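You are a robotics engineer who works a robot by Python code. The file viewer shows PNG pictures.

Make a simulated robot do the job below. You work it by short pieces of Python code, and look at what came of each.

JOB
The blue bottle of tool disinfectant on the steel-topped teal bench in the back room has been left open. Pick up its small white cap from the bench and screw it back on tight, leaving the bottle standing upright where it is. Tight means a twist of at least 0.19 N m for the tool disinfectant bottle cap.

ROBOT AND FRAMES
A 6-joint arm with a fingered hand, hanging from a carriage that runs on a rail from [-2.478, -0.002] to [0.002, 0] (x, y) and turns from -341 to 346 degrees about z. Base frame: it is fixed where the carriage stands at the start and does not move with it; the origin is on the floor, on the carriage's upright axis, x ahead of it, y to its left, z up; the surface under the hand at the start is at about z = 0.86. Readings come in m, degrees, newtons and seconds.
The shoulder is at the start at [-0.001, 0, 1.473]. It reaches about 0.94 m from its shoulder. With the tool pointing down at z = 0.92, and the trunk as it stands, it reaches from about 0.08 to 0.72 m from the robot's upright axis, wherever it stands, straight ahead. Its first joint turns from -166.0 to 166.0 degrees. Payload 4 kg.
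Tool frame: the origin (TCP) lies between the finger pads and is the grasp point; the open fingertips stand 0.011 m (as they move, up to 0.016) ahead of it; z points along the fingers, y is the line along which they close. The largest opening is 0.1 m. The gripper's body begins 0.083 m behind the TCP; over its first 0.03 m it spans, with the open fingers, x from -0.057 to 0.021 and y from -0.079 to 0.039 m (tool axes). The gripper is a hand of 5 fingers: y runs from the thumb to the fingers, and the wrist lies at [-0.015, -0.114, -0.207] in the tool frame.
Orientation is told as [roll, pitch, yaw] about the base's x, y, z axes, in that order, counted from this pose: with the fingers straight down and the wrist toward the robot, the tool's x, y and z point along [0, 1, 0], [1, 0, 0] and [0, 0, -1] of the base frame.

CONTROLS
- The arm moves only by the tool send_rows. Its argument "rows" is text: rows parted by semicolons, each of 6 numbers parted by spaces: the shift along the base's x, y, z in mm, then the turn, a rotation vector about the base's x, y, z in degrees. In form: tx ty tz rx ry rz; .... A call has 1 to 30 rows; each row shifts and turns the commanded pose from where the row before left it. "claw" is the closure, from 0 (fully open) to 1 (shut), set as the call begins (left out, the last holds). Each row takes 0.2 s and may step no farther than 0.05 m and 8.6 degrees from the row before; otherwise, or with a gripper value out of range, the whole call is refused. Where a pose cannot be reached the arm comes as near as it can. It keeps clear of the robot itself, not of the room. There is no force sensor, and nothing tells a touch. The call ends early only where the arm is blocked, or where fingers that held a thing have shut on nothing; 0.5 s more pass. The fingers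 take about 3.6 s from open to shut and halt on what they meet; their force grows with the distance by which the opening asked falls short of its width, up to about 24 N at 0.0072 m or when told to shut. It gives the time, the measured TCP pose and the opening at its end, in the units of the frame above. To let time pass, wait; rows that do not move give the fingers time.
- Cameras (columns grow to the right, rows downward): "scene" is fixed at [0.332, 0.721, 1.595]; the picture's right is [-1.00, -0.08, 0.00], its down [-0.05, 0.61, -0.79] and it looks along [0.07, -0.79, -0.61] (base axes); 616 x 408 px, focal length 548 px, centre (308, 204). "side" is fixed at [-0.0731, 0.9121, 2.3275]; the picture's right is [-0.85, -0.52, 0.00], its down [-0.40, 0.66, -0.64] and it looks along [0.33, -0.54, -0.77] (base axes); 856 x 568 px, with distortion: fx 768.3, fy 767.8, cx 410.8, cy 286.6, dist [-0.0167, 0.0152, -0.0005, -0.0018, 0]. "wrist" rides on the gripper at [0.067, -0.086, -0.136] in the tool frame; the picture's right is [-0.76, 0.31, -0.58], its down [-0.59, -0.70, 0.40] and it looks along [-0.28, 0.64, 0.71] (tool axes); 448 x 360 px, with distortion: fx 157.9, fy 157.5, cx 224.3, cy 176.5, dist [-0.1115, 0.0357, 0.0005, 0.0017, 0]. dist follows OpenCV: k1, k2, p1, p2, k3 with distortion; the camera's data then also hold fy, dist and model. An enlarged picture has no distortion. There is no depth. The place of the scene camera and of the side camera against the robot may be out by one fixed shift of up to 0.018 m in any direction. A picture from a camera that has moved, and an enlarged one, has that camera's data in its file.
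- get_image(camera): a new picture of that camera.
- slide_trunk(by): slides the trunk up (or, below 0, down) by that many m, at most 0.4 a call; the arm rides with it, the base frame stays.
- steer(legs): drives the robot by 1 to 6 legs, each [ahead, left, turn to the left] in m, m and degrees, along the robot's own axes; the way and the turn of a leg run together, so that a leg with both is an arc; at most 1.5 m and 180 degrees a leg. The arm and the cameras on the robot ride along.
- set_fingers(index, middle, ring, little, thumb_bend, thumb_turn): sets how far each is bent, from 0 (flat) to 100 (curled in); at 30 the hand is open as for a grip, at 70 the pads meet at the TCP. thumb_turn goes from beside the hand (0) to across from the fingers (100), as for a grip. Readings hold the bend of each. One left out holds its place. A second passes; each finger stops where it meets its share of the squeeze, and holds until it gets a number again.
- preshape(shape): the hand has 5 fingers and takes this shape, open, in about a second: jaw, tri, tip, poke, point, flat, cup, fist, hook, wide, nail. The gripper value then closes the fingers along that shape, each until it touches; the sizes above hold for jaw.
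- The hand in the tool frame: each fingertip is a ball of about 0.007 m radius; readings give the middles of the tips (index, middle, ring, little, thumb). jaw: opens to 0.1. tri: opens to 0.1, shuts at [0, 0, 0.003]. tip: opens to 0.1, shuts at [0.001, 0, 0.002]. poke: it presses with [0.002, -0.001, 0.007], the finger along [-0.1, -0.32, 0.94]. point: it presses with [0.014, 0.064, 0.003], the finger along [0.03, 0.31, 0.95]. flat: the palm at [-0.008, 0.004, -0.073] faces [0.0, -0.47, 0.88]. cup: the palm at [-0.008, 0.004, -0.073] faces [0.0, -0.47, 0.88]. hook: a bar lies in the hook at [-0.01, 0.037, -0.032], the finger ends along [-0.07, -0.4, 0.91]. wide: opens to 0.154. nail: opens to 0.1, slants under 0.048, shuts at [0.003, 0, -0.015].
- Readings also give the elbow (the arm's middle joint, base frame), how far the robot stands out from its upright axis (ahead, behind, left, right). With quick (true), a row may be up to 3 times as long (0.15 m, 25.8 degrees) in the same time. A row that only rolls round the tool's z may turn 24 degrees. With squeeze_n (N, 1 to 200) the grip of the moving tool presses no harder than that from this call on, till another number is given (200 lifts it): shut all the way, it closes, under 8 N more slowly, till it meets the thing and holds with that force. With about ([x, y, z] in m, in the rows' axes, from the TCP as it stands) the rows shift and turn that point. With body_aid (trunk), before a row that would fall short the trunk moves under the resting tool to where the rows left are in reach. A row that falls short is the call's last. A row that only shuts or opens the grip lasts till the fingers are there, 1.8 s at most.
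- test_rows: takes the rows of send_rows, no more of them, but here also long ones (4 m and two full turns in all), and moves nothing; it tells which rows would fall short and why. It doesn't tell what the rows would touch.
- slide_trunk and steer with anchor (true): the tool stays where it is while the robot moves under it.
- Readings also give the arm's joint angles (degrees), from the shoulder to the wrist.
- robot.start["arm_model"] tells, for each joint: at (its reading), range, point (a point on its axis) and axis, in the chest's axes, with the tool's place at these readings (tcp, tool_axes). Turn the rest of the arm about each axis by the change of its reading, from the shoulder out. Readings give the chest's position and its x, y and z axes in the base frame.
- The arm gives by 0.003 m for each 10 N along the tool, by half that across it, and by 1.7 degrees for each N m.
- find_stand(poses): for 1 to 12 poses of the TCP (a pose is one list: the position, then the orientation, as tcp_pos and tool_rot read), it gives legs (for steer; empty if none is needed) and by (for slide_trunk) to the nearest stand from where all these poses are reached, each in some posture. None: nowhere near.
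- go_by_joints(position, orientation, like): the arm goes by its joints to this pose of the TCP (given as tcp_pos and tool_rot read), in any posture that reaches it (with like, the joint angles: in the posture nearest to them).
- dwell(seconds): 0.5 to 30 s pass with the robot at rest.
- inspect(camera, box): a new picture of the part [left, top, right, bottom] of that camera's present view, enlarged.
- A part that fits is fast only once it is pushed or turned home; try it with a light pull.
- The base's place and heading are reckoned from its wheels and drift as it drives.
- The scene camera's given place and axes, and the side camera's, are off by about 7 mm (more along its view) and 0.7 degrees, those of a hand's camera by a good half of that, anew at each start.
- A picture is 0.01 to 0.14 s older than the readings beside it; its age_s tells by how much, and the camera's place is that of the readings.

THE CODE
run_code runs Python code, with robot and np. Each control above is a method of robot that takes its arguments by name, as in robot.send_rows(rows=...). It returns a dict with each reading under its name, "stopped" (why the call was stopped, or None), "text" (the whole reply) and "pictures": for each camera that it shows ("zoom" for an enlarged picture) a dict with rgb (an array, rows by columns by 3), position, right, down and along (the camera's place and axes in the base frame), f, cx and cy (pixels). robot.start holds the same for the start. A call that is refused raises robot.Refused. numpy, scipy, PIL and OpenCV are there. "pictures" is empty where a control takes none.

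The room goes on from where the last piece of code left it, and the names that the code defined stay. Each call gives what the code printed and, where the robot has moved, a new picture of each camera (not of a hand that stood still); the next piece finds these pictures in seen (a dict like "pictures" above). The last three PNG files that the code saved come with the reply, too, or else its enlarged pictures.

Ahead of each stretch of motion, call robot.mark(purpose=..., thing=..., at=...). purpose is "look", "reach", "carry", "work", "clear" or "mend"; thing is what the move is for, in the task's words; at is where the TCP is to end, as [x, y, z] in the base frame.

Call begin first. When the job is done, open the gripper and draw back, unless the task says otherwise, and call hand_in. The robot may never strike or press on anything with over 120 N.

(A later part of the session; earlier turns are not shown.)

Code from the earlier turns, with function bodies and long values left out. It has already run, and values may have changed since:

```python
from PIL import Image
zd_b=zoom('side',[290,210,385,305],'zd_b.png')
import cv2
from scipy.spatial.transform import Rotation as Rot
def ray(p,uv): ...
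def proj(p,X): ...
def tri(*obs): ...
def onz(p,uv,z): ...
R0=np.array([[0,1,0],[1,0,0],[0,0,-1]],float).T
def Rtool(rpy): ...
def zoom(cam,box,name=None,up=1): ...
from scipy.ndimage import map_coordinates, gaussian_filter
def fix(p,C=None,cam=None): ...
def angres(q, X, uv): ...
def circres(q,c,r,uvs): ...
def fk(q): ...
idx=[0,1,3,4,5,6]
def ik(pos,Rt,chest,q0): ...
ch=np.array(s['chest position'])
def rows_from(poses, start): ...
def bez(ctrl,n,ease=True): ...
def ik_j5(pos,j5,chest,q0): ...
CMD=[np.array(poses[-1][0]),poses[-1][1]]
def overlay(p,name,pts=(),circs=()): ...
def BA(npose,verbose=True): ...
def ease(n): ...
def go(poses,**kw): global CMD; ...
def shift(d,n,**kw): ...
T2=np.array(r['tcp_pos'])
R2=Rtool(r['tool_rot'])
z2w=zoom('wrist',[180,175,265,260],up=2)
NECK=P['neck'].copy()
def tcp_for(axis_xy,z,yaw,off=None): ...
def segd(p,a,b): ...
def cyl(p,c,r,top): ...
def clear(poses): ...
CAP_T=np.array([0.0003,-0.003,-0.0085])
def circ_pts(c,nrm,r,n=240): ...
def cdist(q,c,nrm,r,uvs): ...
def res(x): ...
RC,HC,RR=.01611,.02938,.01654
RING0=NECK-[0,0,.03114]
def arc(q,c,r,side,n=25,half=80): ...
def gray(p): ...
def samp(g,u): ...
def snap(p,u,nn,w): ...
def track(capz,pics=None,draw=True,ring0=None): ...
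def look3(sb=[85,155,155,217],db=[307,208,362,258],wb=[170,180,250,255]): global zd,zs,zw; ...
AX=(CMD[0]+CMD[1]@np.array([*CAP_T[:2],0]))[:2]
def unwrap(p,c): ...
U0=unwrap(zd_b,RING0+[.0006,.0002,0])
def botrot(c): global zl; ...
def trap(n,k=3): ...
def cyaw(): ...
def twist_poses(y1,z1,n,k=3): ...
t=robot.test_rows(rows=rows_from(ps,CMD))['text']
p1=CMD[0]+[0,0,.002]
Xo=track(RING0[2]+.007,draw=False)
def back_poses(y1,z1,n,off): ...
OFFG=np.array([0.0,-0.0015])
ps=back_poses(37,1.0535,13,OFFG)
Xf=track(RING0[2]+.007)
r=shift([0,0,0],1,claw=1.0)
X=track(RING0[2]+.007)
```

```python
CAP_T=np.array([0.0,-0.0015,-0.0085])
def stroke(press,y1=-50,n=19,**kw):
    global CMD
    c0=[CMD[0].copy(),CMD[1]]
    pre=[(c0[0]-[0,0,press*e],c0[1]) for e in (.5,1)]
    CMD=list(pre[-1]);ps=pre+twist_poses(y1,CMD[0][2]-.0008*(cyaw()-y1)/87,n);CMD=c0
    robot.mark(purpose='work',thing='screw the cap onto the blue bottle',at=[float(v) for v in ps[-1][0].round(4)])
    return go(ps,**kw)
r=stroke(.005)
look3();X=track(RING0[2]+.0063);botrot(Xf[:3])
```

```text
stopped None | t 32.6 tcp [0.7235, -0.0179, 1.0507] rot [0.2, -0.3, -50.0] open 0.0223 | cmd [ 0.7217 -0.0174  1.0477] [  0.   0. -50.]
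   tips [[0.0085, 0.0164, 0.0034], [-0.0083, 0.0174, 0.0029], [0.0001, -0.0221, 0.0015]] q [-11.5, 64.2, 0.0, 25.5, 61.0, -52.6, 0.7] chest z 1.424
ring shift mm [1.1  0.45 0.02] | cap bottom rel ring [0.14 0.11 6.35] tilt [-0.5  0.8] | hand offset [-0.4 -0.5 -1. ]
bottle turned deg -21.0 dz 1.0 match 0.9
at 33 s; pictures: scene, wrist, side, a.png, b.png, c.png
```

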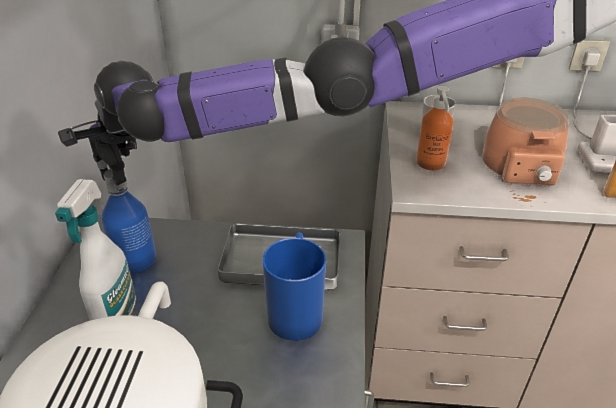

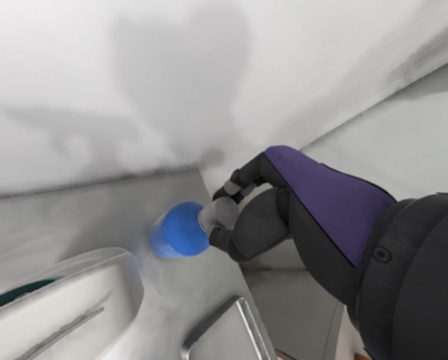

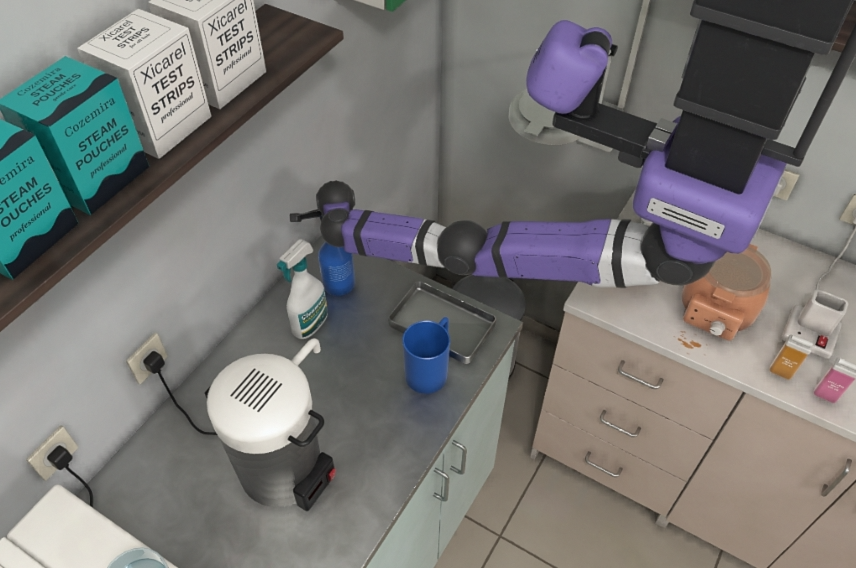

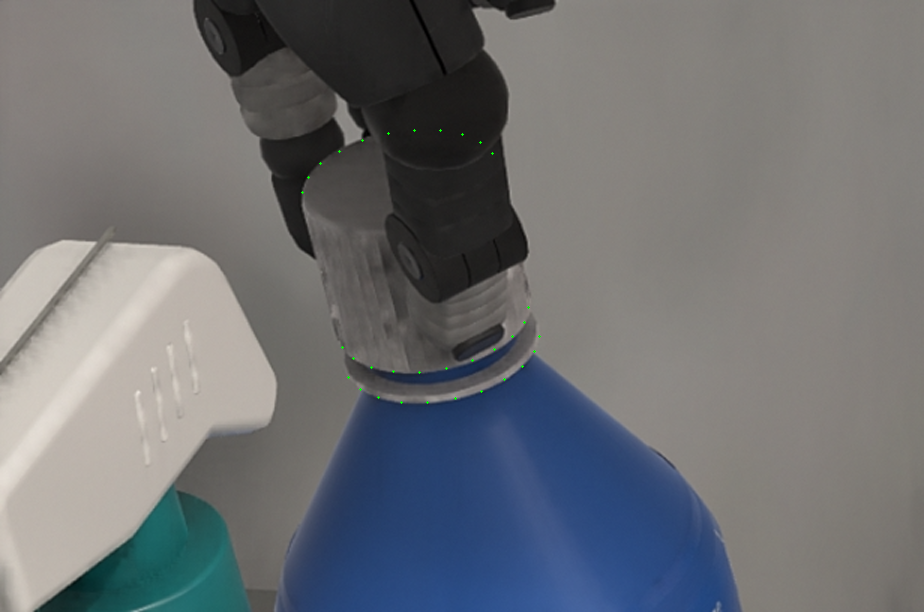

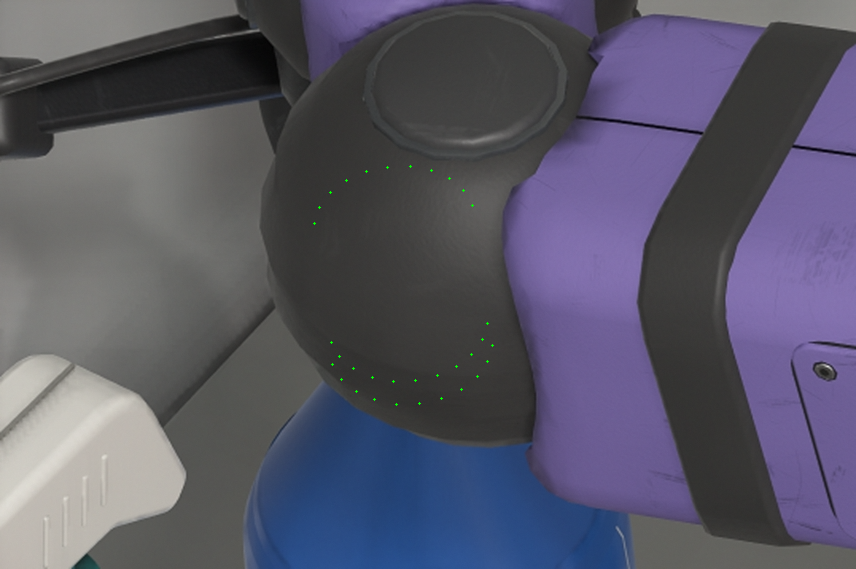

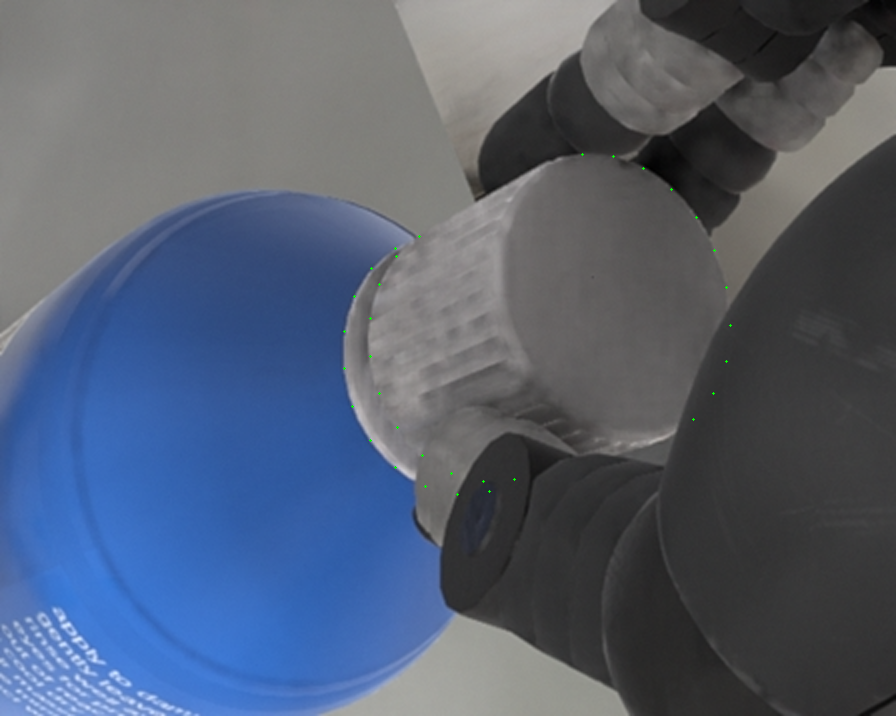

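```python
def blue(p):
    if 'bl' not in p:
        a=p['rgb'].astype(float);p['bl']=gaussian_filter(a[...,2],1.0)
    return p['bl']
def patch_shift(p0,p1,Xc,hw=40):
    # image shift (mm) of the patch around world point Xc, between two pictures of one fixed camera
    out=[]
    for p,m in ((p0,0),(p1,16)):
        q=fix(p);k=np.arange(-hw-m,hw+m+1)*.00025
        G=np.array(Xc)+k[None,:,None]*q['right']+k[:,None,None]*q['down']
        u=proj(q,G.reshape(-1,3)).reshape(len(k),len(k),2)
        g=samp(blue(p),u);out.append((g-gaussian_filter(g,6)).astype(np.float32))
    m=cv2.matchTemplate(out[1],out[0],cv2.TM_CCOEFF_NORMED);_,mx,_,l=cv2.minMaxLoc(m)
    return (l[0]-16)*.25,(l[1]-16)*.25,round(mx,2)
def base_check():
    global zbs,zbd
    zbs=zoom('scene',[105,235,175,285]);zbd=zoom('side',[312,262,368,302])
    out=[]
    for p in (zbs,zbd):
        q=fix(p);c_=np.array([*NECK[:2],.8628]);u,nn=arc(q,c_,.0376,'near',15,85)
        im=p['rgb'].copy()
        for a in u: cv2.circle(im,(int(round(a[0])),int(round(a[1]))),1,(0,255,0),-1)
        out.append(cv2.resize(im,(856,568)))
    Image.fromarray(np.hstack(out)).save('base.png')
base_check();zbd_2=zbd;zbs_2=zbs
Image.fromarray(zl['rgb']).save('lab.png')
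ch2=ch+[0,0,-.05]
ys=np.arange(40,-53,-1.);q=[14,60,0,30,-50,-50,0];QS=[]
for y in ys:
    q=ik(*tcp_for(AX,1.05,y),ch2,q)[0];QS.append(q)
QS=np.array(QS)
from scipy.interpolate import CubicSpline
Qf=CubicSpline(ys[::-1],QS[::-1])
def simerr(yaws,tau=.15):
    t=np.arange(0,.2*len(yaws)+1,.01);y=np.interp(t,.2*np.arange(len(yaws)),yaws);Q=Qf(y);F=Q.copy()
    for i in range(1,len(t)): F[i]=F[i-1]+(Q[i]-F[i-1])*.01/tau
    out=[]
    for i in range(0,len(t),30):
        p,R,_=fk(F[i]);out.append([y[i],*((p+ch2+R@[0,-.0015,0]-[*AX,1.05])*1000)])
    return np.array(out)
print(simerr(np.r_[37,37-87*trap(19)]).round(1))
```

```text
[[ 37.   -0.    0.   -0. ]
 [ 34.3   0.   -0.   -0. ]
 [ 28.8   0.2  -0.1  -0.1]
 [ 20.7   0.5  -0.2  -0.3]
 [ 12.5   0.8  -0.2  -0.3]
 [  4.4   1.2  -0.3   0. ]
 [ -3.8   1.9  -0.3   0.5]
 [-11.9   2.1  -0.2   0.8]
 [-20.1   1.6   0.    0.4]
 [-28.2   1.1   0.1   0. ]
 [-36.4   0.7   0.2  -0.2]
 [-43.9   0.6   0.2  -0.3]
 [-48.6   0.4   0.1  -0.2]
 [-50.    0.1   0.   -0.1]
 [-50.    0.    0.   -0. ]
 [-50.    0.    0.   -0. ]
 [-50.    0.    0.   -0. ]]
at 33 s; pictures: base.png, lab.png
```

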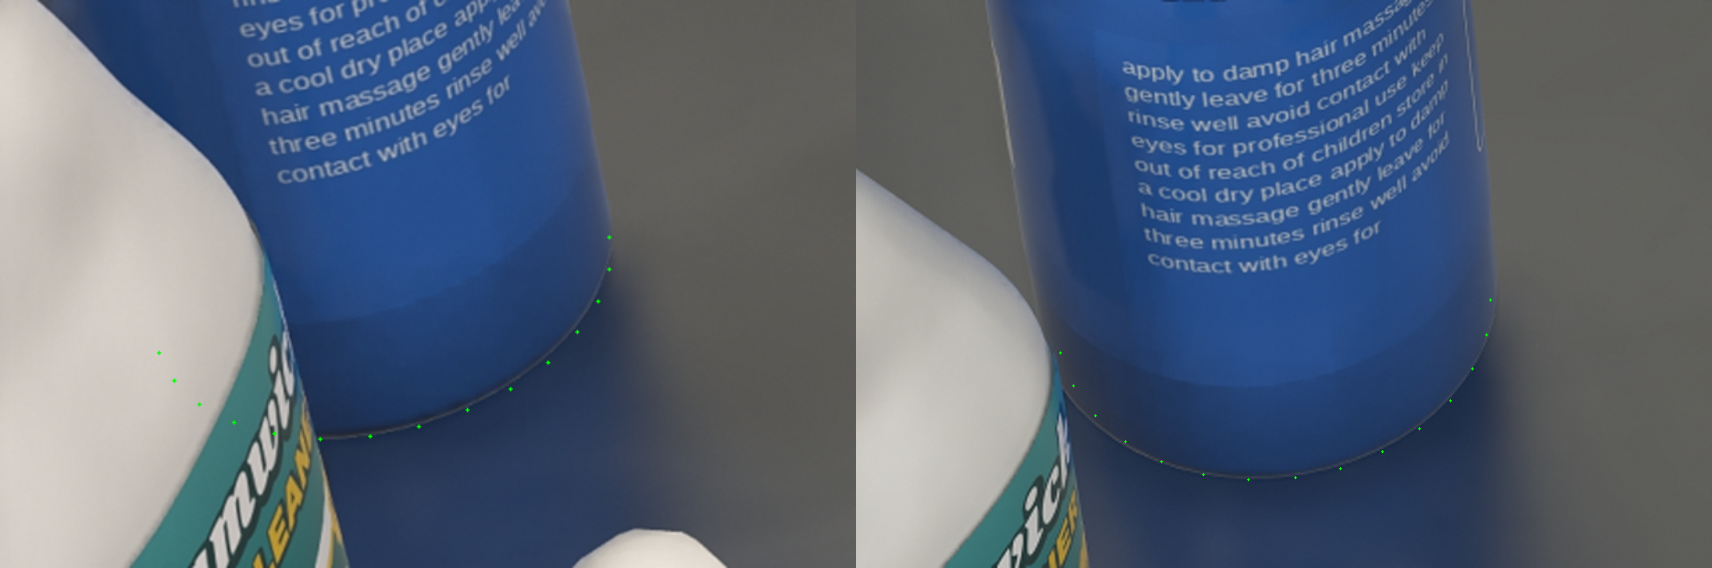

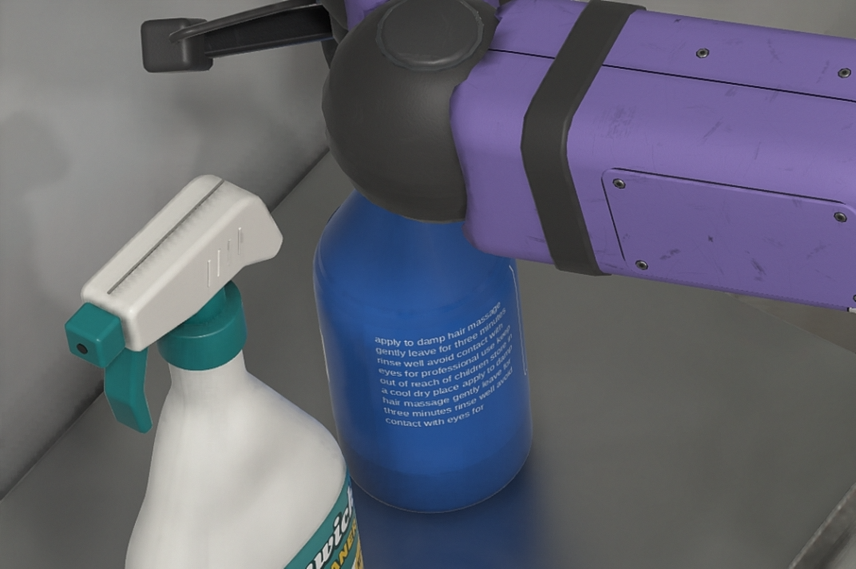

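```python
def regrip(lift,zg,y1=37,n=13):
    global Xf,Xo,r
    p1=CMD[0]+[0,0,lift]
    pg=tcp_for(AX,zg,y1,OFFG)[0]
    robot.mark(purpose='reach',thing='cap on the bottle, new grip for the next turn',at=[float(v) for v in pg.round(4)])
    if lift>.004:
        shift([0,0,lift],2)
        r=go([(p1,CMD[1])]*4,claw=0.52)
    else: r=go([(p1,CMD[1])]*4,claw=0.52)
    assert r['opening']>0.042
    r=go(back_poses(y1,zg,n,OFFG))
    look3();Xf=track(X[5],draw=False);botrot(Xf[:3])
def handpic(): return zoom('scene',[60,50,180,130]),zoom('side',[298,135,398,205])
def handshift(h0,h1,pose):
    Xc=pose[0]+pose[1]@np.array([0.015,-0.02,-0.125])
    return [patch_shift2(a,b,Xc) for a,b in zip(h0,h1)]
def patch_shift2(p0,p1,Xc,hw=110,mm=70):
    out=[]
    for p,m in ((p0,0),(p1,mm)):
        q=fix(p);k=np.arange(-hw-m,hw+m+1)*.0002
        G=np.array(Xc)+k[None,:,None]*q['right']+k[:,None,None]*np.array([0,0,1.])
        u=proj(q,G.reshape(-1,3)).reshape(len(k),len(k),2)
        g=samp(blue(p),u);out.append((g-gaussian_filter(g,8)).astype(np.float32))
    m=cv2.matchTemplate(out[1],out[0],cv2.TM_CCOEFF_NORMED);_,mx,_,l=cv2.minMaxLoc(m)
    return 'right %.1f up %.1f (%.2f)'%((l[0]-mm)*.2,(l[1]-mm)*.2,mx)
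regrip(.002,1.0572)
H_open=handpic();pose_open=[CMD[0].copy(),CMD[1]]
r=shift([0,0,0],1,claw=1.0)
H_g=handpic();print('grip',handshift(H_open,H_g,pose_open))
look3();X=track(X[5],draw=False);botrot(Xf[:3]);zs_g=zs
robot.mark(purpose='work',thing='screw the cap onto the blue bottle',at=[0.7217,-0.0174,1.045])
r=shift([0,0,-.009],3)
H_p=handpic();print('pressed 9',handshift(H_open,H_p,pose_open))
look3();X=track(X[5]);botrot(Xf[:3])
Image.fromarray(np.hstack([zs_g['rgb'][:,100:700],zs['rgb'][:,100:700]])).save('a.png')
```

```text
stopped None | t 33.9 tcp [0.7214, -0.0173, 1.0485] rot [0.1, -0.2, -50.1] open 0.05 | cmd [ 0.7217 -0.0174  1.0497] [  0.   0. -50.]
   tips [[0.0093, 0.0307, 0.0035], [-0.008, 0.0313, 0.0029], [-0.0004, -0.0325, 0.0025]] q [-11.6, 64.1, 0.0, 25.6, 61.2, -52.7, 0.6] chest z 1.4239
stopped None | t 37.0 tcp [0.7213, -0.0158, 1.0569] rot [0.0, 0.2, 37.2] open 0.05 | cmd [ 0.722  -0.0153  1.0572] [ 0.  0. 37.]
   tips [[0.008, 0.0308, 0.0039], [-0.0092, 0.0309, 0.0029], [-0.0004, -0.0325, 0.0025]] q [14.0, 63.4, 0.0, 28.9, -53.6, -54.6, 3.0] chest z 1.4239
ring shift mm [ 1.09  0.25 -0.01] | cap bottom rel ring [ 0.03 -0.3   6.18] tilt [-0.6  1. ] | hand offset [ 0.6  0.6 -0. ]
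bottle turned deg -20.25 dz 0.0 match 0.94
stopped None | t 38.9 tcp [0.7232, -0.0144, 1.0563] rot [0.1, 0.3, 37.0] open 0.0227 | cmd [ 0.722  -0.0153  1.0572] [ 0.  0. 37.]
   tips [[0.0099, 0.0153, 0.0041], [-0.0076, 0.0183, 0.0044], [0.0014, -0.0231, 0.003]] q [14.0, 63.4, 0.0, 28.7, -53.3, -54.5, 2.9] chest z 1.424
grip ['right -0.6 up -1.0 (0.95)', 'right -0.6 up -0.8 (0.91)']
ring shift mm [ 0.81 -0.3  -0.03] | cap bottom rel ring [-0.1   0.12  6.31] tilt [-0.5  0. ] | hand offset [ 1.2 -0.6  0.6]
bottle turned deg -19.0 dz 0.5 match 0.97
stopped None | t 39.9 tcp [0.726, -0.0156, 1.0551] rot [-0.3, -0.1, 37.1] open 0.0211 | cmd [ 0.722  -0.0153  1.0482] [ 0.  0. 37.]
   tips [[0.0086, 0.0145, 0.004], [-0.0096, 0.0173, 0.0043], [0.0009, -0.0213, 0.0016]] q [13.8, 63.5, 0.0, 28.1, -52.3, -53.9, 1.7] chest z 1.4237
pressed 9 ['right -2.8 up -2.0 (0.94)', 'right -2.6 up -1.2 (0.91)']
ring shift mm [ 4.42 -1.1   0.12] | cap bottom rel ring [-0.18  0.16  6.37] tilt [0.3 0.2] | hand offset [ 0.8 -1.3 -0.8]
bottle turned deg -21.75 dz 2.5 match 0.85
at 40 s; pictures: scene, wrist, side, b.png, c.png, a.png
```

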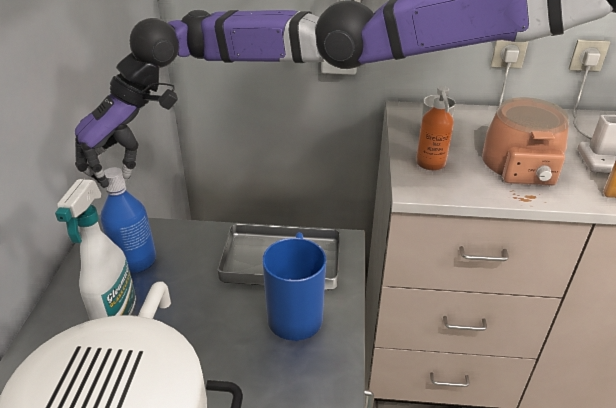

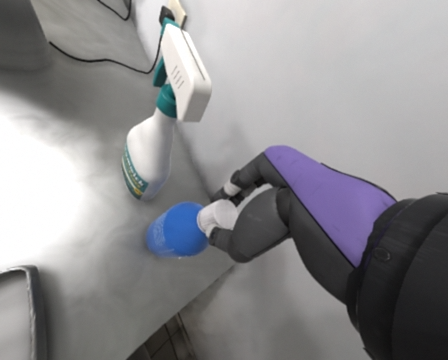

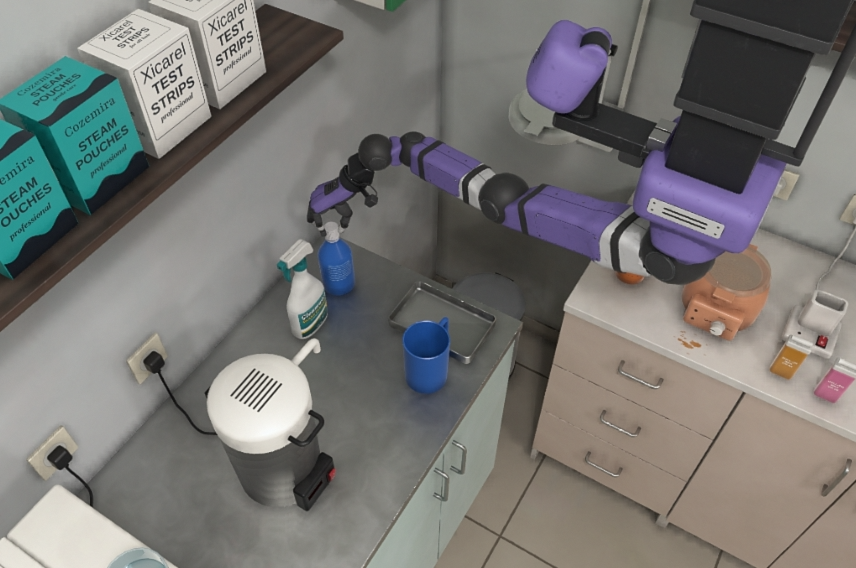

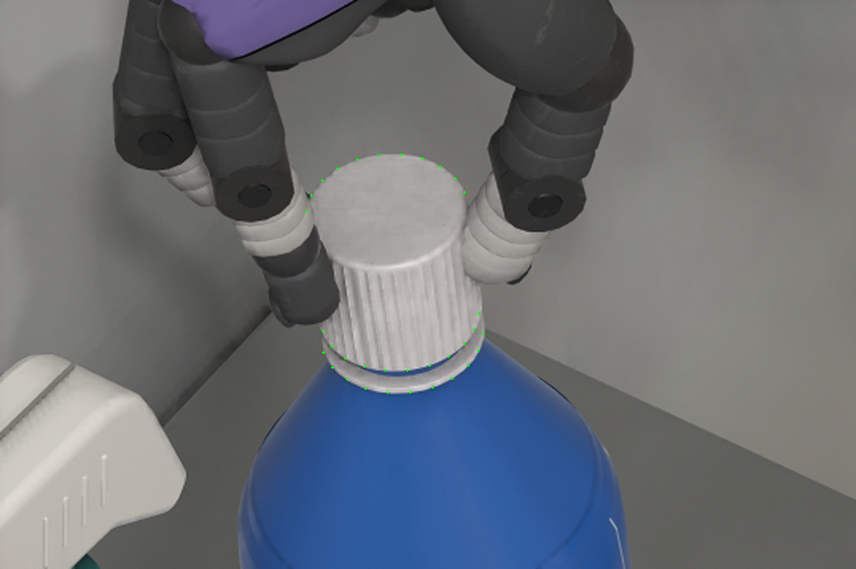

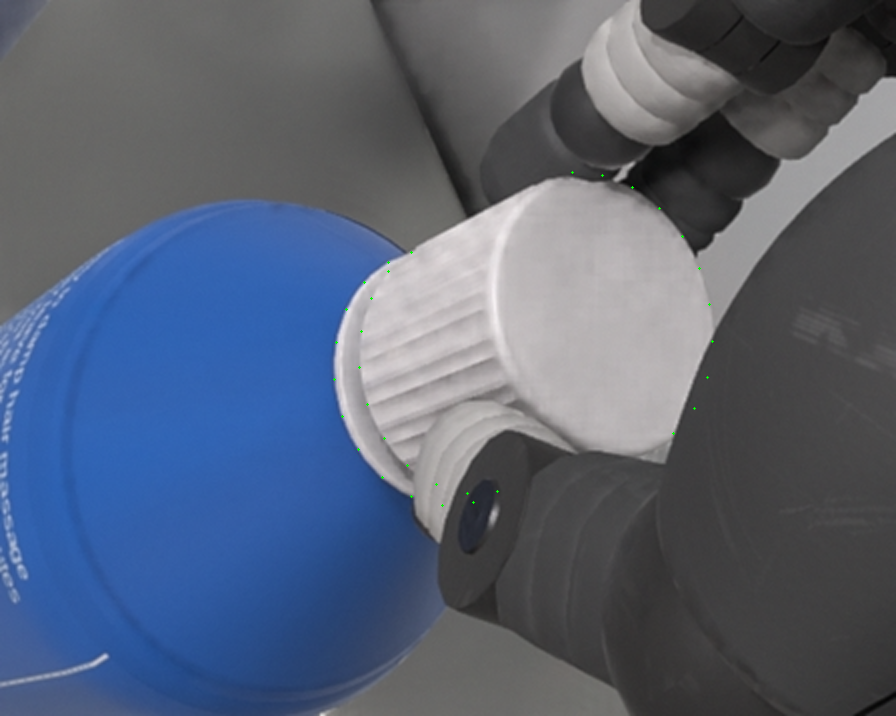

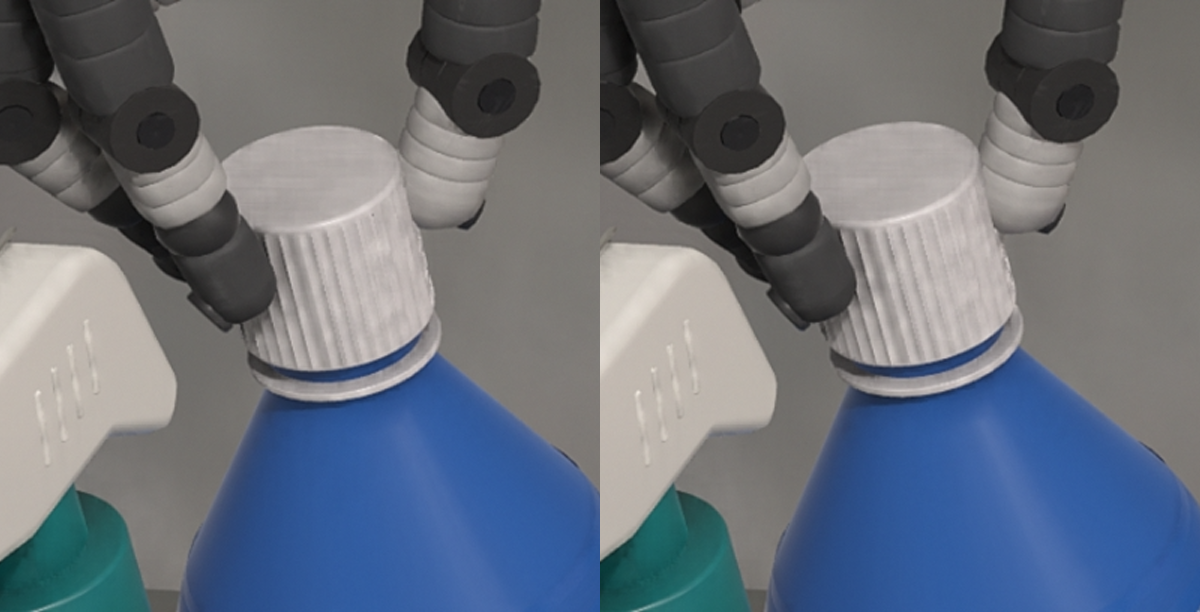

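```python
def qcmd(p,yaw,q0): return ik(np.array(p),Rtool([0,0,yaw]),np.array([-0.0016,-0.0012,1.4234]),q0)[0]
LOG=[('free',(.7238,-.016,1.095),37,[14.5,66.3,0,30.0,-59.0,-56.6,9.1]),
('free',(.7243,-.0147,1.07),37,[14.1,64.9,0,28.1,-54.5,-54.8,4.2]),
('load1',(.7234,-.0147,1.052),37,[13.9,63.7,0,27.7,-52.3,-53.7,1.8]),
('end1',(.7225,-.0187,1.0512),-50,[-11.4,64.6,0,25.3,61.3,-52.9,.3]),
('open',(.7225,-.0187,1.0532),-50,[-11.5,64.6,0,25.5,61.5,-53.1,0]),
('open',(.722,-.0153,1.0535),37,[14.1,63.2,0,28.2,-52.8,-53.7,2.0]),
('end2',(.7217,-.0174,1.0477),-50,[-11.5,64.2,0,25.5,61,-52.6,.7]),
('open',(.7217,-.0174,1.0497),-50,[-11.6,64.1,0,25.6,61.2,-52.7,.6]),
('open',(.722,-.0153,1.0572),37,[14,63.4,0,28.9,-53.6,-54.6,3]),
('press',(.722,-.0153,1.0482),37,[13.8,63.5,0,28.1,-52.3,-53.9,1.7])]
for nm,p,y,q in LOG:
    qc=qcmd(p,y,q);pm,Rm,_=fk(q)
    print(nm,y,(np.array(q)-qc).round(2),((pm+[-0.0016,-0.0012,1.4234]-p)*1000).round(1))
def jac(q):
    p,R,_=fk(q);J=[]
    for i in idx:
        d=np.array(q,float);d[i]+=.01;p2,R2_,_=fk(d)
        J.append(np.r_[p2-p,Rot.from_matrix(R2_@R.T).as_rotvec()]/np.radians(.01))
    return np.array(J).T
for y in (37,15,-5,-25,-50): print(y);print(jac(Qf(y))[[0,1,2,5]].round(3))
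print(r['text'])
```

```text
free 37 [ 0.14  0.33  0.   -0.52 -0.06  0.12 -0.17] [ 0.1 -1.4  1. ]
free 37 [ 0.14  0.55  0.   -1.05  0.31  0.31 -0.56] [ 0.9 -1.8  0.9]
load1 37 [ 0.1   0.49  0.   -0.44 -0.09  0.14  0.02] [ 1.5 -1.1  3.6]
end1 -50 [ 0.11  0.1   0.    0.14  0.19 -0.06 -0.2 ] [ 0.5 -1.4  1.9]
open -50 [ 0.03  0.    0.    0.15  0.03 -0.13 -0.08] [0.2 0.1 0.7]
open 37 [ 0.16  0.31  0.   -0.93  0.3   0.54 -0.68] [ 0.5 -1.4 -1. ]
end2 -50 [ 0.12  0.02  0.    0.31  0.11  0.09 -0.23] [ 1.2 -1.8  2.4]
open -50 [ 0.04 -0.17  0.    0.21 -0.04  0.13  0.09] [ 0.3 -0.8 -0.5]
open 37 [ 0.01  0.34  0.   -0.57  0.12 -0.05 -0.4 ] [ 0.1 -0.8  0.4]
press 37 [-0.08  0.83  0.   -0.48 -0.11 -0.13  0.06] [2.7 0.2 7. ]
37
[[-0.014  0.362  0.23   0.131  0.16  -0.011]
 [-0.724 -0.09  -0.057 -0.138  0.131  0.034]
 [ 0.     0.706  0.359  0.004  0.115  0.009]
 [-1.    -0.    -0.    -1.     0.021 -0.799]]
15
[[-0.015  0.368  0.16   0.087  0.174  0.003]
 [-0.724 -0.064 -0.028 -0.119  0.111  0.035]
 [ 0.     0.716  0.408  0.028  0.113  0.009]
 [-1.     0.    -0.    -0.966  0.16  -0.799]]
-5
[[-0.015  0.373  0.136 -0.006  0.205  0.015]
 [-0.724 -0.006 -0.002 -0.118 -0.036  0.032]
 [-0.     0.724  0.436 -0.001  0.113  0.009]
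 [-1.    -0.    -0.    -0.945 -0.046 -0.799]]
-25
[[-0.016  0.37   0.165 -0.09   0.149  0.025]
 [-0.724  0.047  0.021 -0.112 -0.151  0.025]
 [ 0.     0.716  0.406 -0.027  0.105  0.009]
 [-1.     0.     0.    -0.967 -0.191 -0.799]]
-50
[[-0.016  0.366  0.241 -0.137  0.134  0.033]
 [-0.723  0.075  0.05  -0.137 -0.157  0.012]
 [ 0.     0.705  0.355  0.001  0.114  0.009]
 [-1.     0.    -0.    -1.     0.005 -0.799]]
t: 39.9
tcp_pos: [0.726, -0.0156, 1.0551]
tool_rot: [-0.3, -0.1, 37.1]
opening: 0.0211
shape: tri
bend: [64.0, 62.0, 100.0, 100.0, 57.0, 100.0]
fingertips: [[0.0086, 0.0145, 0.004], [-0.0096, 0.0173, 0.0043], [-0.0227, -0.0198, -0.0544], [-0.0313, -0.0174, -0.0626], [0.0009, -0.0213, 0.0016]]
joint angles: [13.8, 63.5, 0.0, 28.1, -52.3, -53.9, 1.7]
elbow: [0.3365, -0.0843, 1.2886]
joints allow a turn about the tool's z of: [30.0, 0.0]
trunk travel left (down, up): [-0.376, 0.224]
robot x, y, heading: [-0.001, 0.0035, 0.1]
stands out: [0.782, 0.094, 0.094, 0.196]
chest position: [-0.0016, -0.0004, 1.4237]
chest axes: [[1.0, 0.0, 0.0009], [0.0, 1.0, 0.0001], [-0.0009, -0.0001, 1.0]]
at 40 s; pictures: none, as the robot has not moved
```

```python
KJ=np.array([920,920,920,400,400,22.])
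def Cz(yaw):
    J=jac(Qf(yaw));return (J[:3]/KJ)@J[2]
print([ (y,(Cz(y)*1e4).round(2)) for y in (37,15,-5,-25,-50)])
def cap_in_tool(zt):
    # cap top centre in the tool frame from the wrist picture, for a given tool z of the cap top
    q=fix(zw);top=X[3:6]+HC*np.array([X[6],X[7],1]);d=top-(q['position']+X[8:11])
    Rw=np.stack([zw['right'],zw['down'],zw['along']],1);Rw2=np.stack([z2w['right'],z2w['down'],z2w['along']],1)
    dt=R2.T@Rw2@Rw.T@d;o=R2.T@(fix(z2w)['position']-T2)
    return ((o+dt*(zt-o[2])/dt[2])*1000).round(2)
print('cap in tool',cap_in_tool(-.0072))
PG=pose_open[0].copy()
c_=Cz(37);G=.0125
target=PG-c_/c_[2]*G-[0,0,.0022]
r=shift(target-CMD[0],4)
H_p=handpic();print('pressed',handshift(H_open,H_p,pose_open))
look3();X=track(X[5]);botrot(Xf[:3]);print('free ring',((Xf[:3]-RING0)*1000).round(2),'cap in tool',cap_in_tool(-.008))
Image.fromarray(np.hstack([zs_g['rgb'][:,100:700],zs['rgb'][:,100:700]])).save('a.png')
```

```text
[(37, array([ 4.11, -0.41,  7.18])), (15, array([ 4.14, -0.25,  7.75])), (-5, array([ 4.22, -0.02,  8.13])), (-25, array([4.16, 0.24, 7.69])), (-50, array([4.25, 0.37, 7.14]))]
cap in tool [-2.71 -0.14 -7.2 ]
stopped None | t 41.0 tcp [0.7225, -0.0138, 1.0554] rot [-0.5, -0.4, 37.0] open 0.0216 | cmd [ 0.7148 -0.0146  1.0425] [ 0.  0. 37.]
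   tips [[0.0097, 0.0151, 0.0041], [-0.0093, 0.0174, 0.0044], [0.0009, -0.0213, 0.0016]] q [14.2, 61.3, 0.0, 32.5, -54.7, -54.9, 4.3] chest z 1.4226
pressed ['right 2.0 up -3.4 (0.90)', 'right 1.2 up -4.6 (0.86)']
ring shift mm [ 0.65 -0.35 -0.11] | cap bottom rel ring [-0.13  0.21  6.39] tilt [-1.   0.4] | hand offset [ 0.8 -0.1 -0.5]
bottle turned deg -19.5 dz 0.5 match 0.98
free ring [ 1.09  0.25 -0.01] cap in tool [-2.09  0.12 -8.  ]
at 41 s; pictures: scene, wrist, side, b.png, c.png, a.png
```

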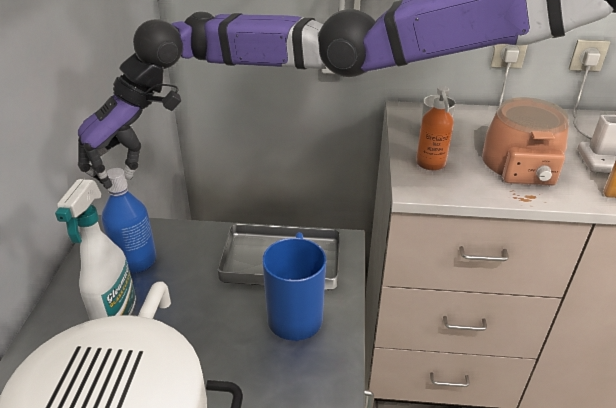

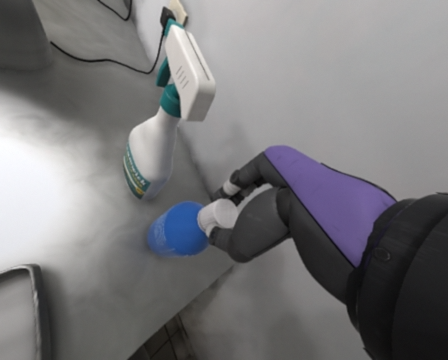

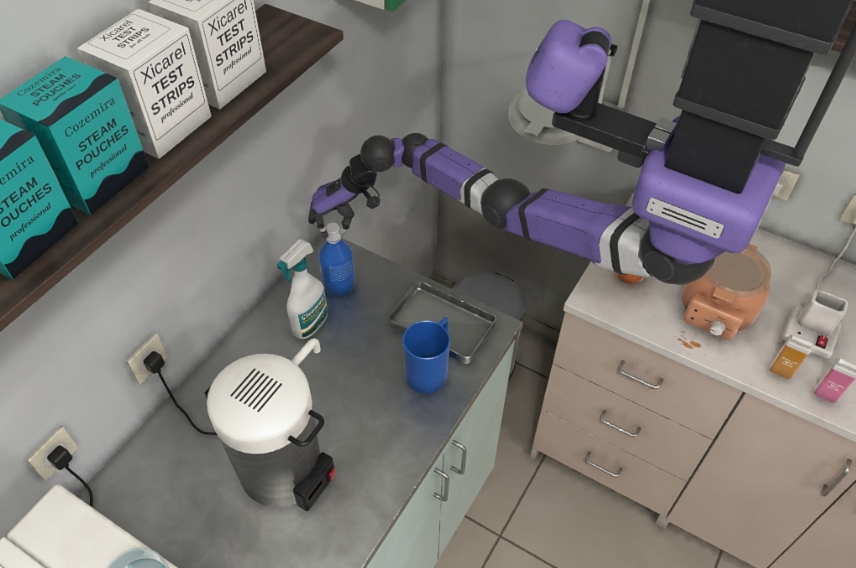

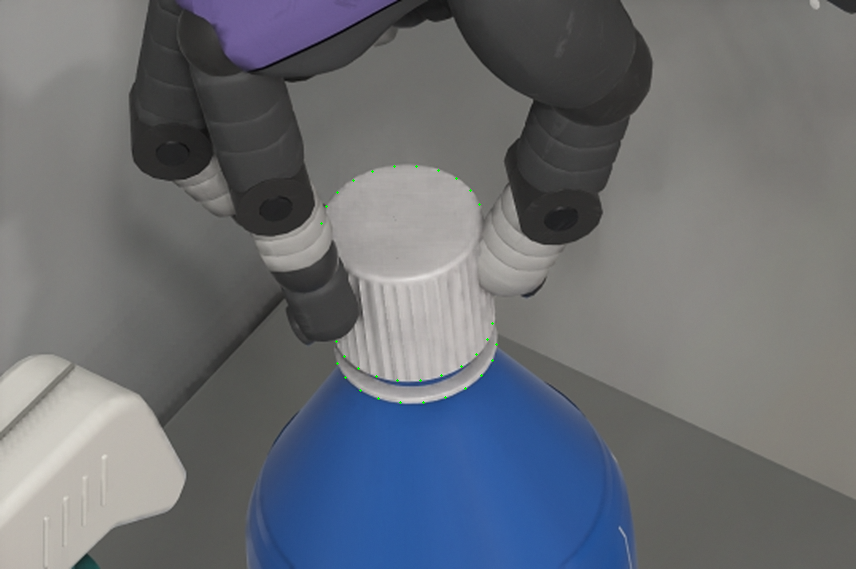

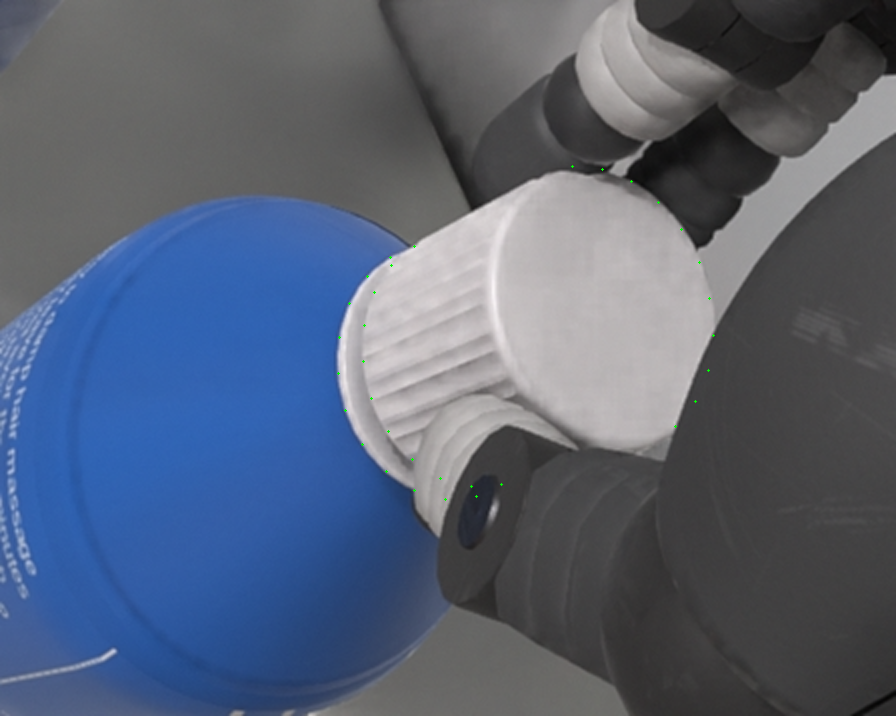

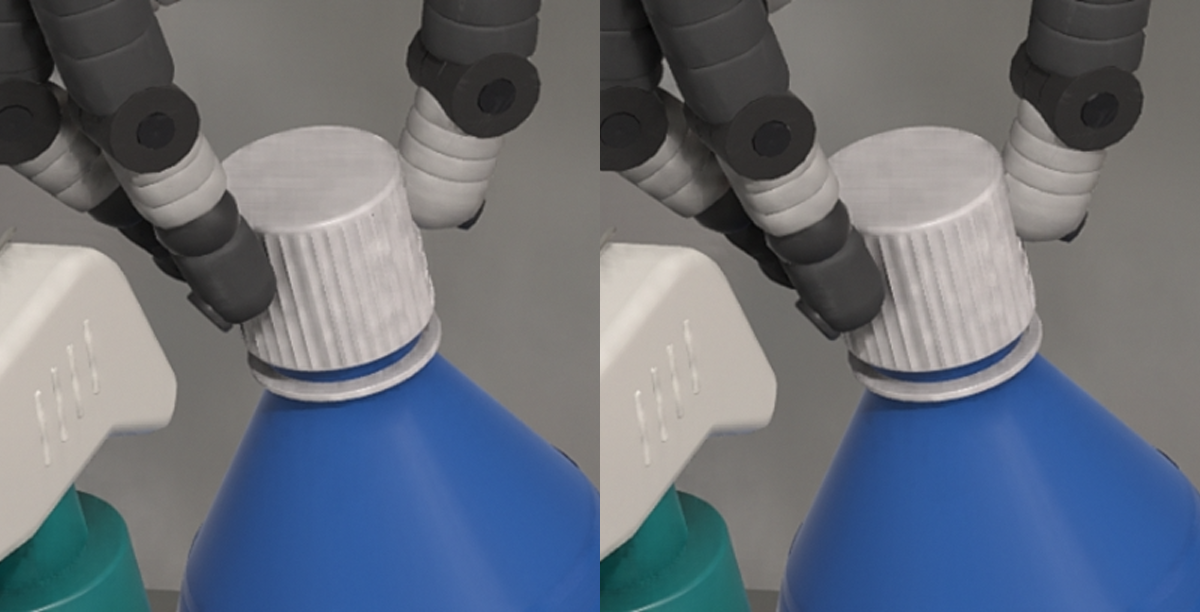

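```python
FZ=G/Cz(37)[2];OFF=np.array([-.0018,-.0015,0])
AXC=CMD[0]+CMD[1]@OFF+Cz(37)*FZ+[.0003,.0004,0];print(FZ,AXC)
def loaded(yaw,F=None,axc=None):
    R=Rtool([0,0,yaw]);return (AXC if axc is None else axc)-R@OFF-Cz(yaw)*(FZ if F is None else F),R
def ltwist_poses(y1,n,k=2):
    y0=cyaw();yy=np.linspace(y0,y1,200);Ls=np.r_[0,np.cumsum(np.linalg.norm(np.diff(Qf(yy),axis=0)*[1,1,0,.5,1,1,1],axis=1)+abs(yy[1]-yy[0]))];Ls/=Ls[-1]
    d0=CMD[0]-loaded(y0)[0];out=[]
    for i,e in enumerate(trap(n,k)):
        y=np.interp(e,Ls,yy);p,R=loaded(y);out.append((p+d0*max(0,1-(i+1)/2)+[0,0,.004*(y-y0)/360],R))
    return out
def ltwist(y1,n,k=2,**kw):
    y0=cyaw();r=go(ltwist_poses(y1,n,k),**kw);AXC[2]+=.004*(y1-y0)/360;return r
REC=[]
def check(tag,draw=True):
    global X
    look3();X=track(X[5],draw=draw);b=botrot(Xf[:3])
    w=dict(robot.get_image(camera='wrist')['pictures']['wrist'],cam='wrist')
    REC.append(dict(tag=tag,r=r,cmd=[CMD[0].copy(),CMD[1].copy()],X=X.copy(),b=b,zs=zs,zd=zd,zw=zw,zl=zl,w=w,wz=[zoom('wrist',bx) for bx in ([0,0,225,180],[0,180,225,360],[223,0,448,180])],H=handpic()))
    print(tag,'give mm',((np.array(r['tcp_pos'])-CMD[0])*1000).round(1),'yaw lag',round(r['tool_rot'][2]-cyaw(),2),'cap in tool',cap_in_tool(-.008))
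check('s3 37',False)
r=ltwist(-5,16);check('s3 -5')
```

```text
17.41177952483061 [ 0.72216326 -0.01727653  1.055     ]
ring shift mm [ 0.65 -0.33 -0.11] | cap bottom rel ring [-0.12  0.17  6.38] tilt [-1.   0.4] | hand offset [ 0.8 -0.1 -0.6]
bottle turned deg -19.5 dz 0.5 match 0.98
s3 37 give mm [ 7.7  0.8 12.9] yaw lag 0.0 cap in tool [-2.15  0.13 -8.  ]
stopped None | t 44.4 tcp [0.7219, -0.0144, 1.0544] rot [0.2, -0.9, -5.0] open 0.0219 | cmd [ 0.7165 -0.0156  1.0404] [ 0.  0. -5.]
   tips [[0.0097, 0.0151, 0.0041], [-0.0093, 0.0174, 0.0044], [-0.0006, -0.0221, 0.002]] q [0.9, 44.0, 0.0, 66.0, 7.7, -72.1, -4.1] chest z 1.4226
ring shift mm [ 0.78 -0.97 -0.29] | cap bottom rel ring [0.29 0.4  5.73] tilt [-1.5 -1.2] | hand offset [ 0.1 -0.6 -1.1]
bottle turned deg -19.75 dz 1.0 match 0.98
s3 -5 give mm [ 5.4  1.2 14. ] yaw lag 0.0 cap in tool [-3.52 -0.07 -8.  ]
at 44 s; pictures: scene, wrist, side, a.png, b.png, c.png
```

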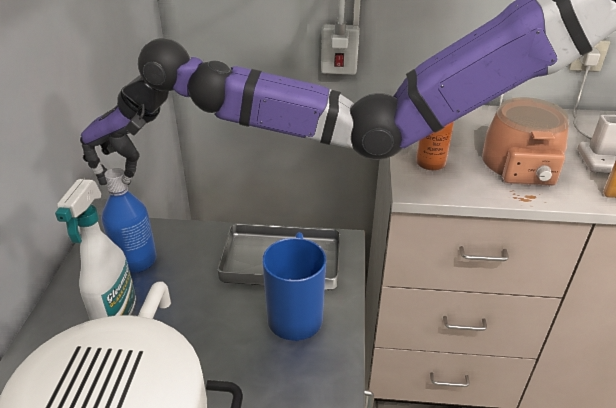

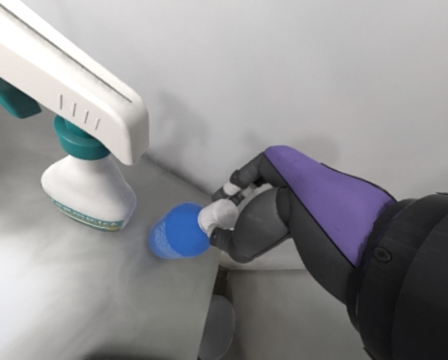

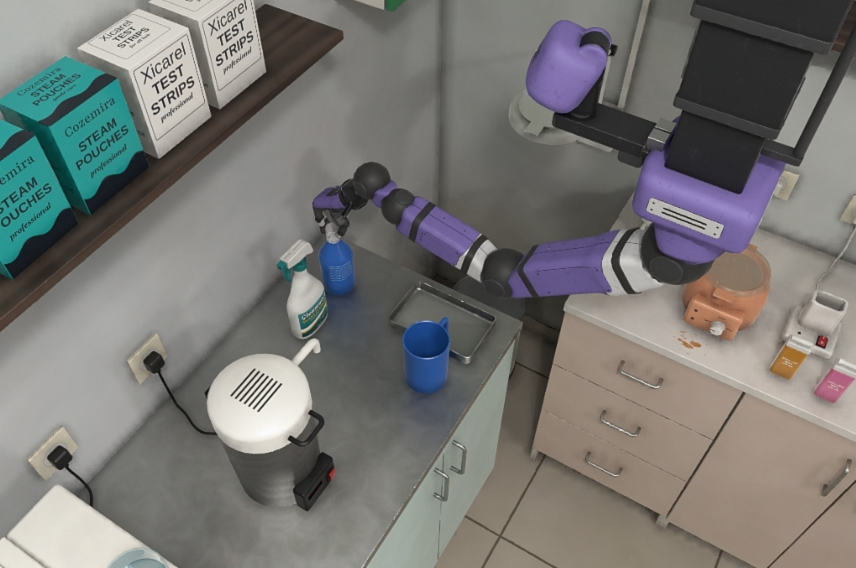

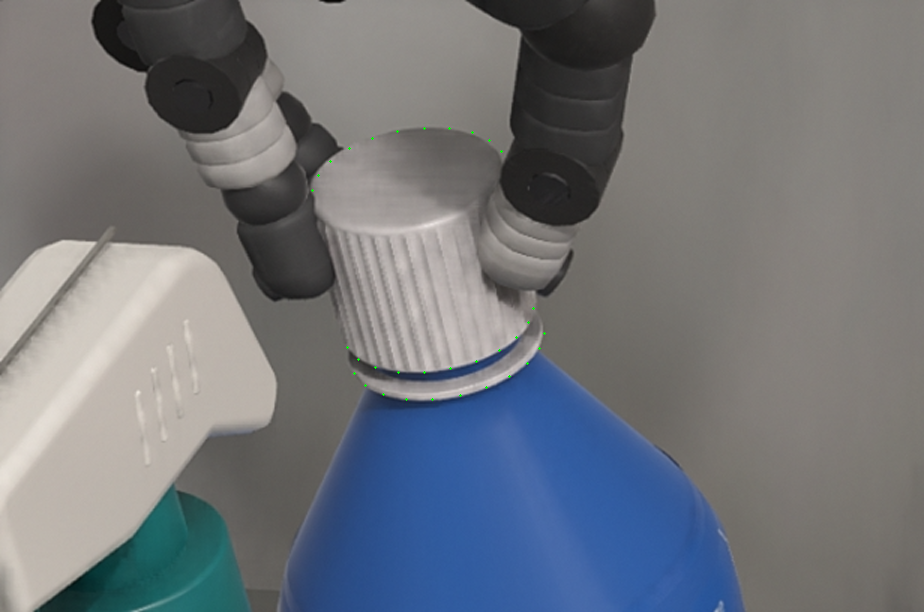

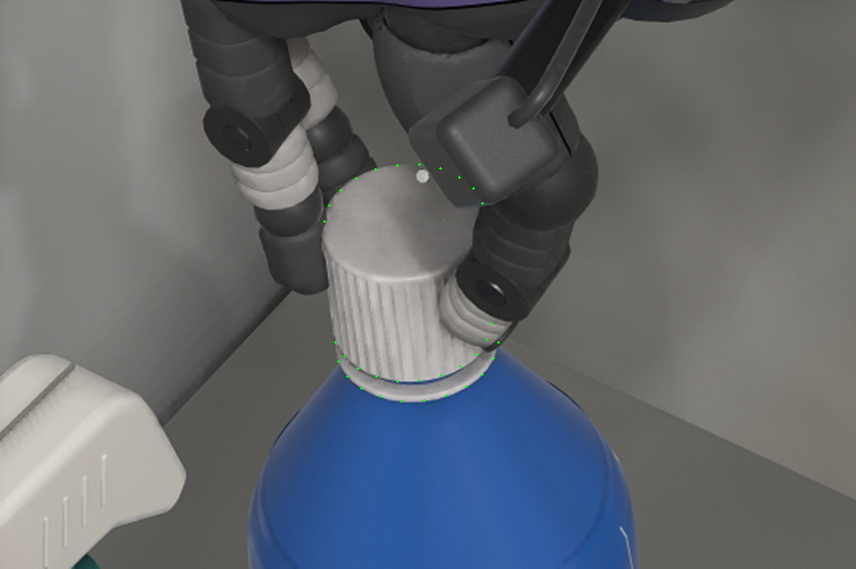

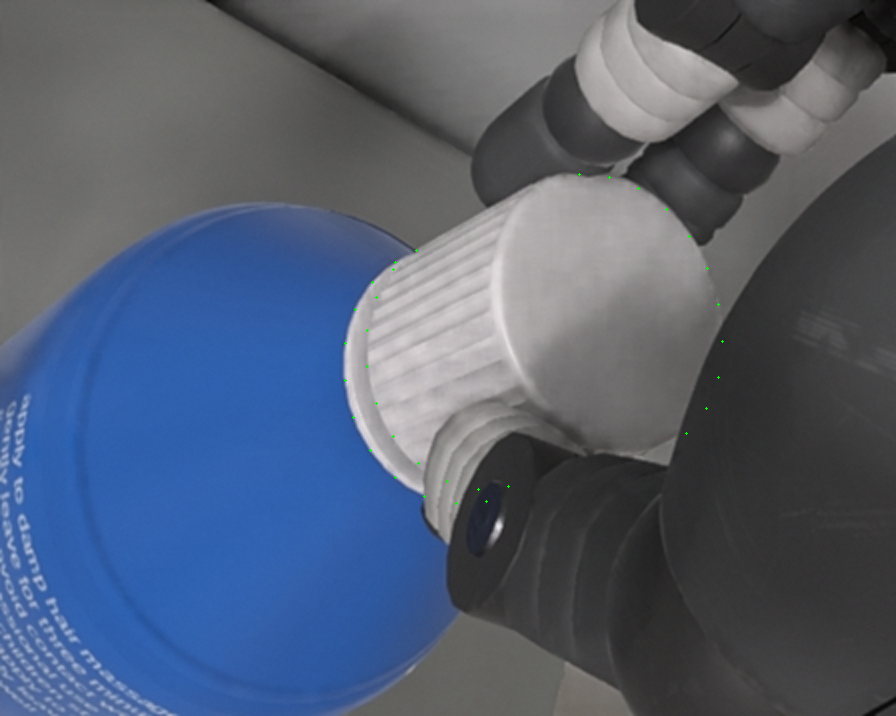

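```python
AXC+=[.0002,.0007,0]
r=ltwist(-50,16);check('s3 -50')
```

```text
stopped None | t 48.2 tcp [0.7242, -0.0172, 1.0544] rot [0.6, -0.8, -49.9] open 0.0219 | cmd [ 0.7173 -0.0172  1.0416] [  0.   0. -50.]
   tips [[0.0097, 0.0151, 0.0041], [-0.0093, 0.0174, 0.0044], [-0.0006, -0.0221, 0.002]] q [-11.8, 63.2, 0.0, 28.0, 62.4, -52.8, -0.9] chest z 1.4226
ring shift mm [ 0.31 -0.59  0.01] | cap bottom rel ring [ 0.    0.44 -0.63] tilt [ 0.9 -2.1] | hand offset [-0.  -4.2 -4.6]
bottle turned deg -20.5 dz 1.0 match 0.98
s3 -50 give mm [ 6.9  0.  12.8] yaw lag 0.1 cap in tool [-1.29 -1.4  -8.  ]
at 48 s; pictures: scene, wrist, side, a.png, b.png, c.png
```

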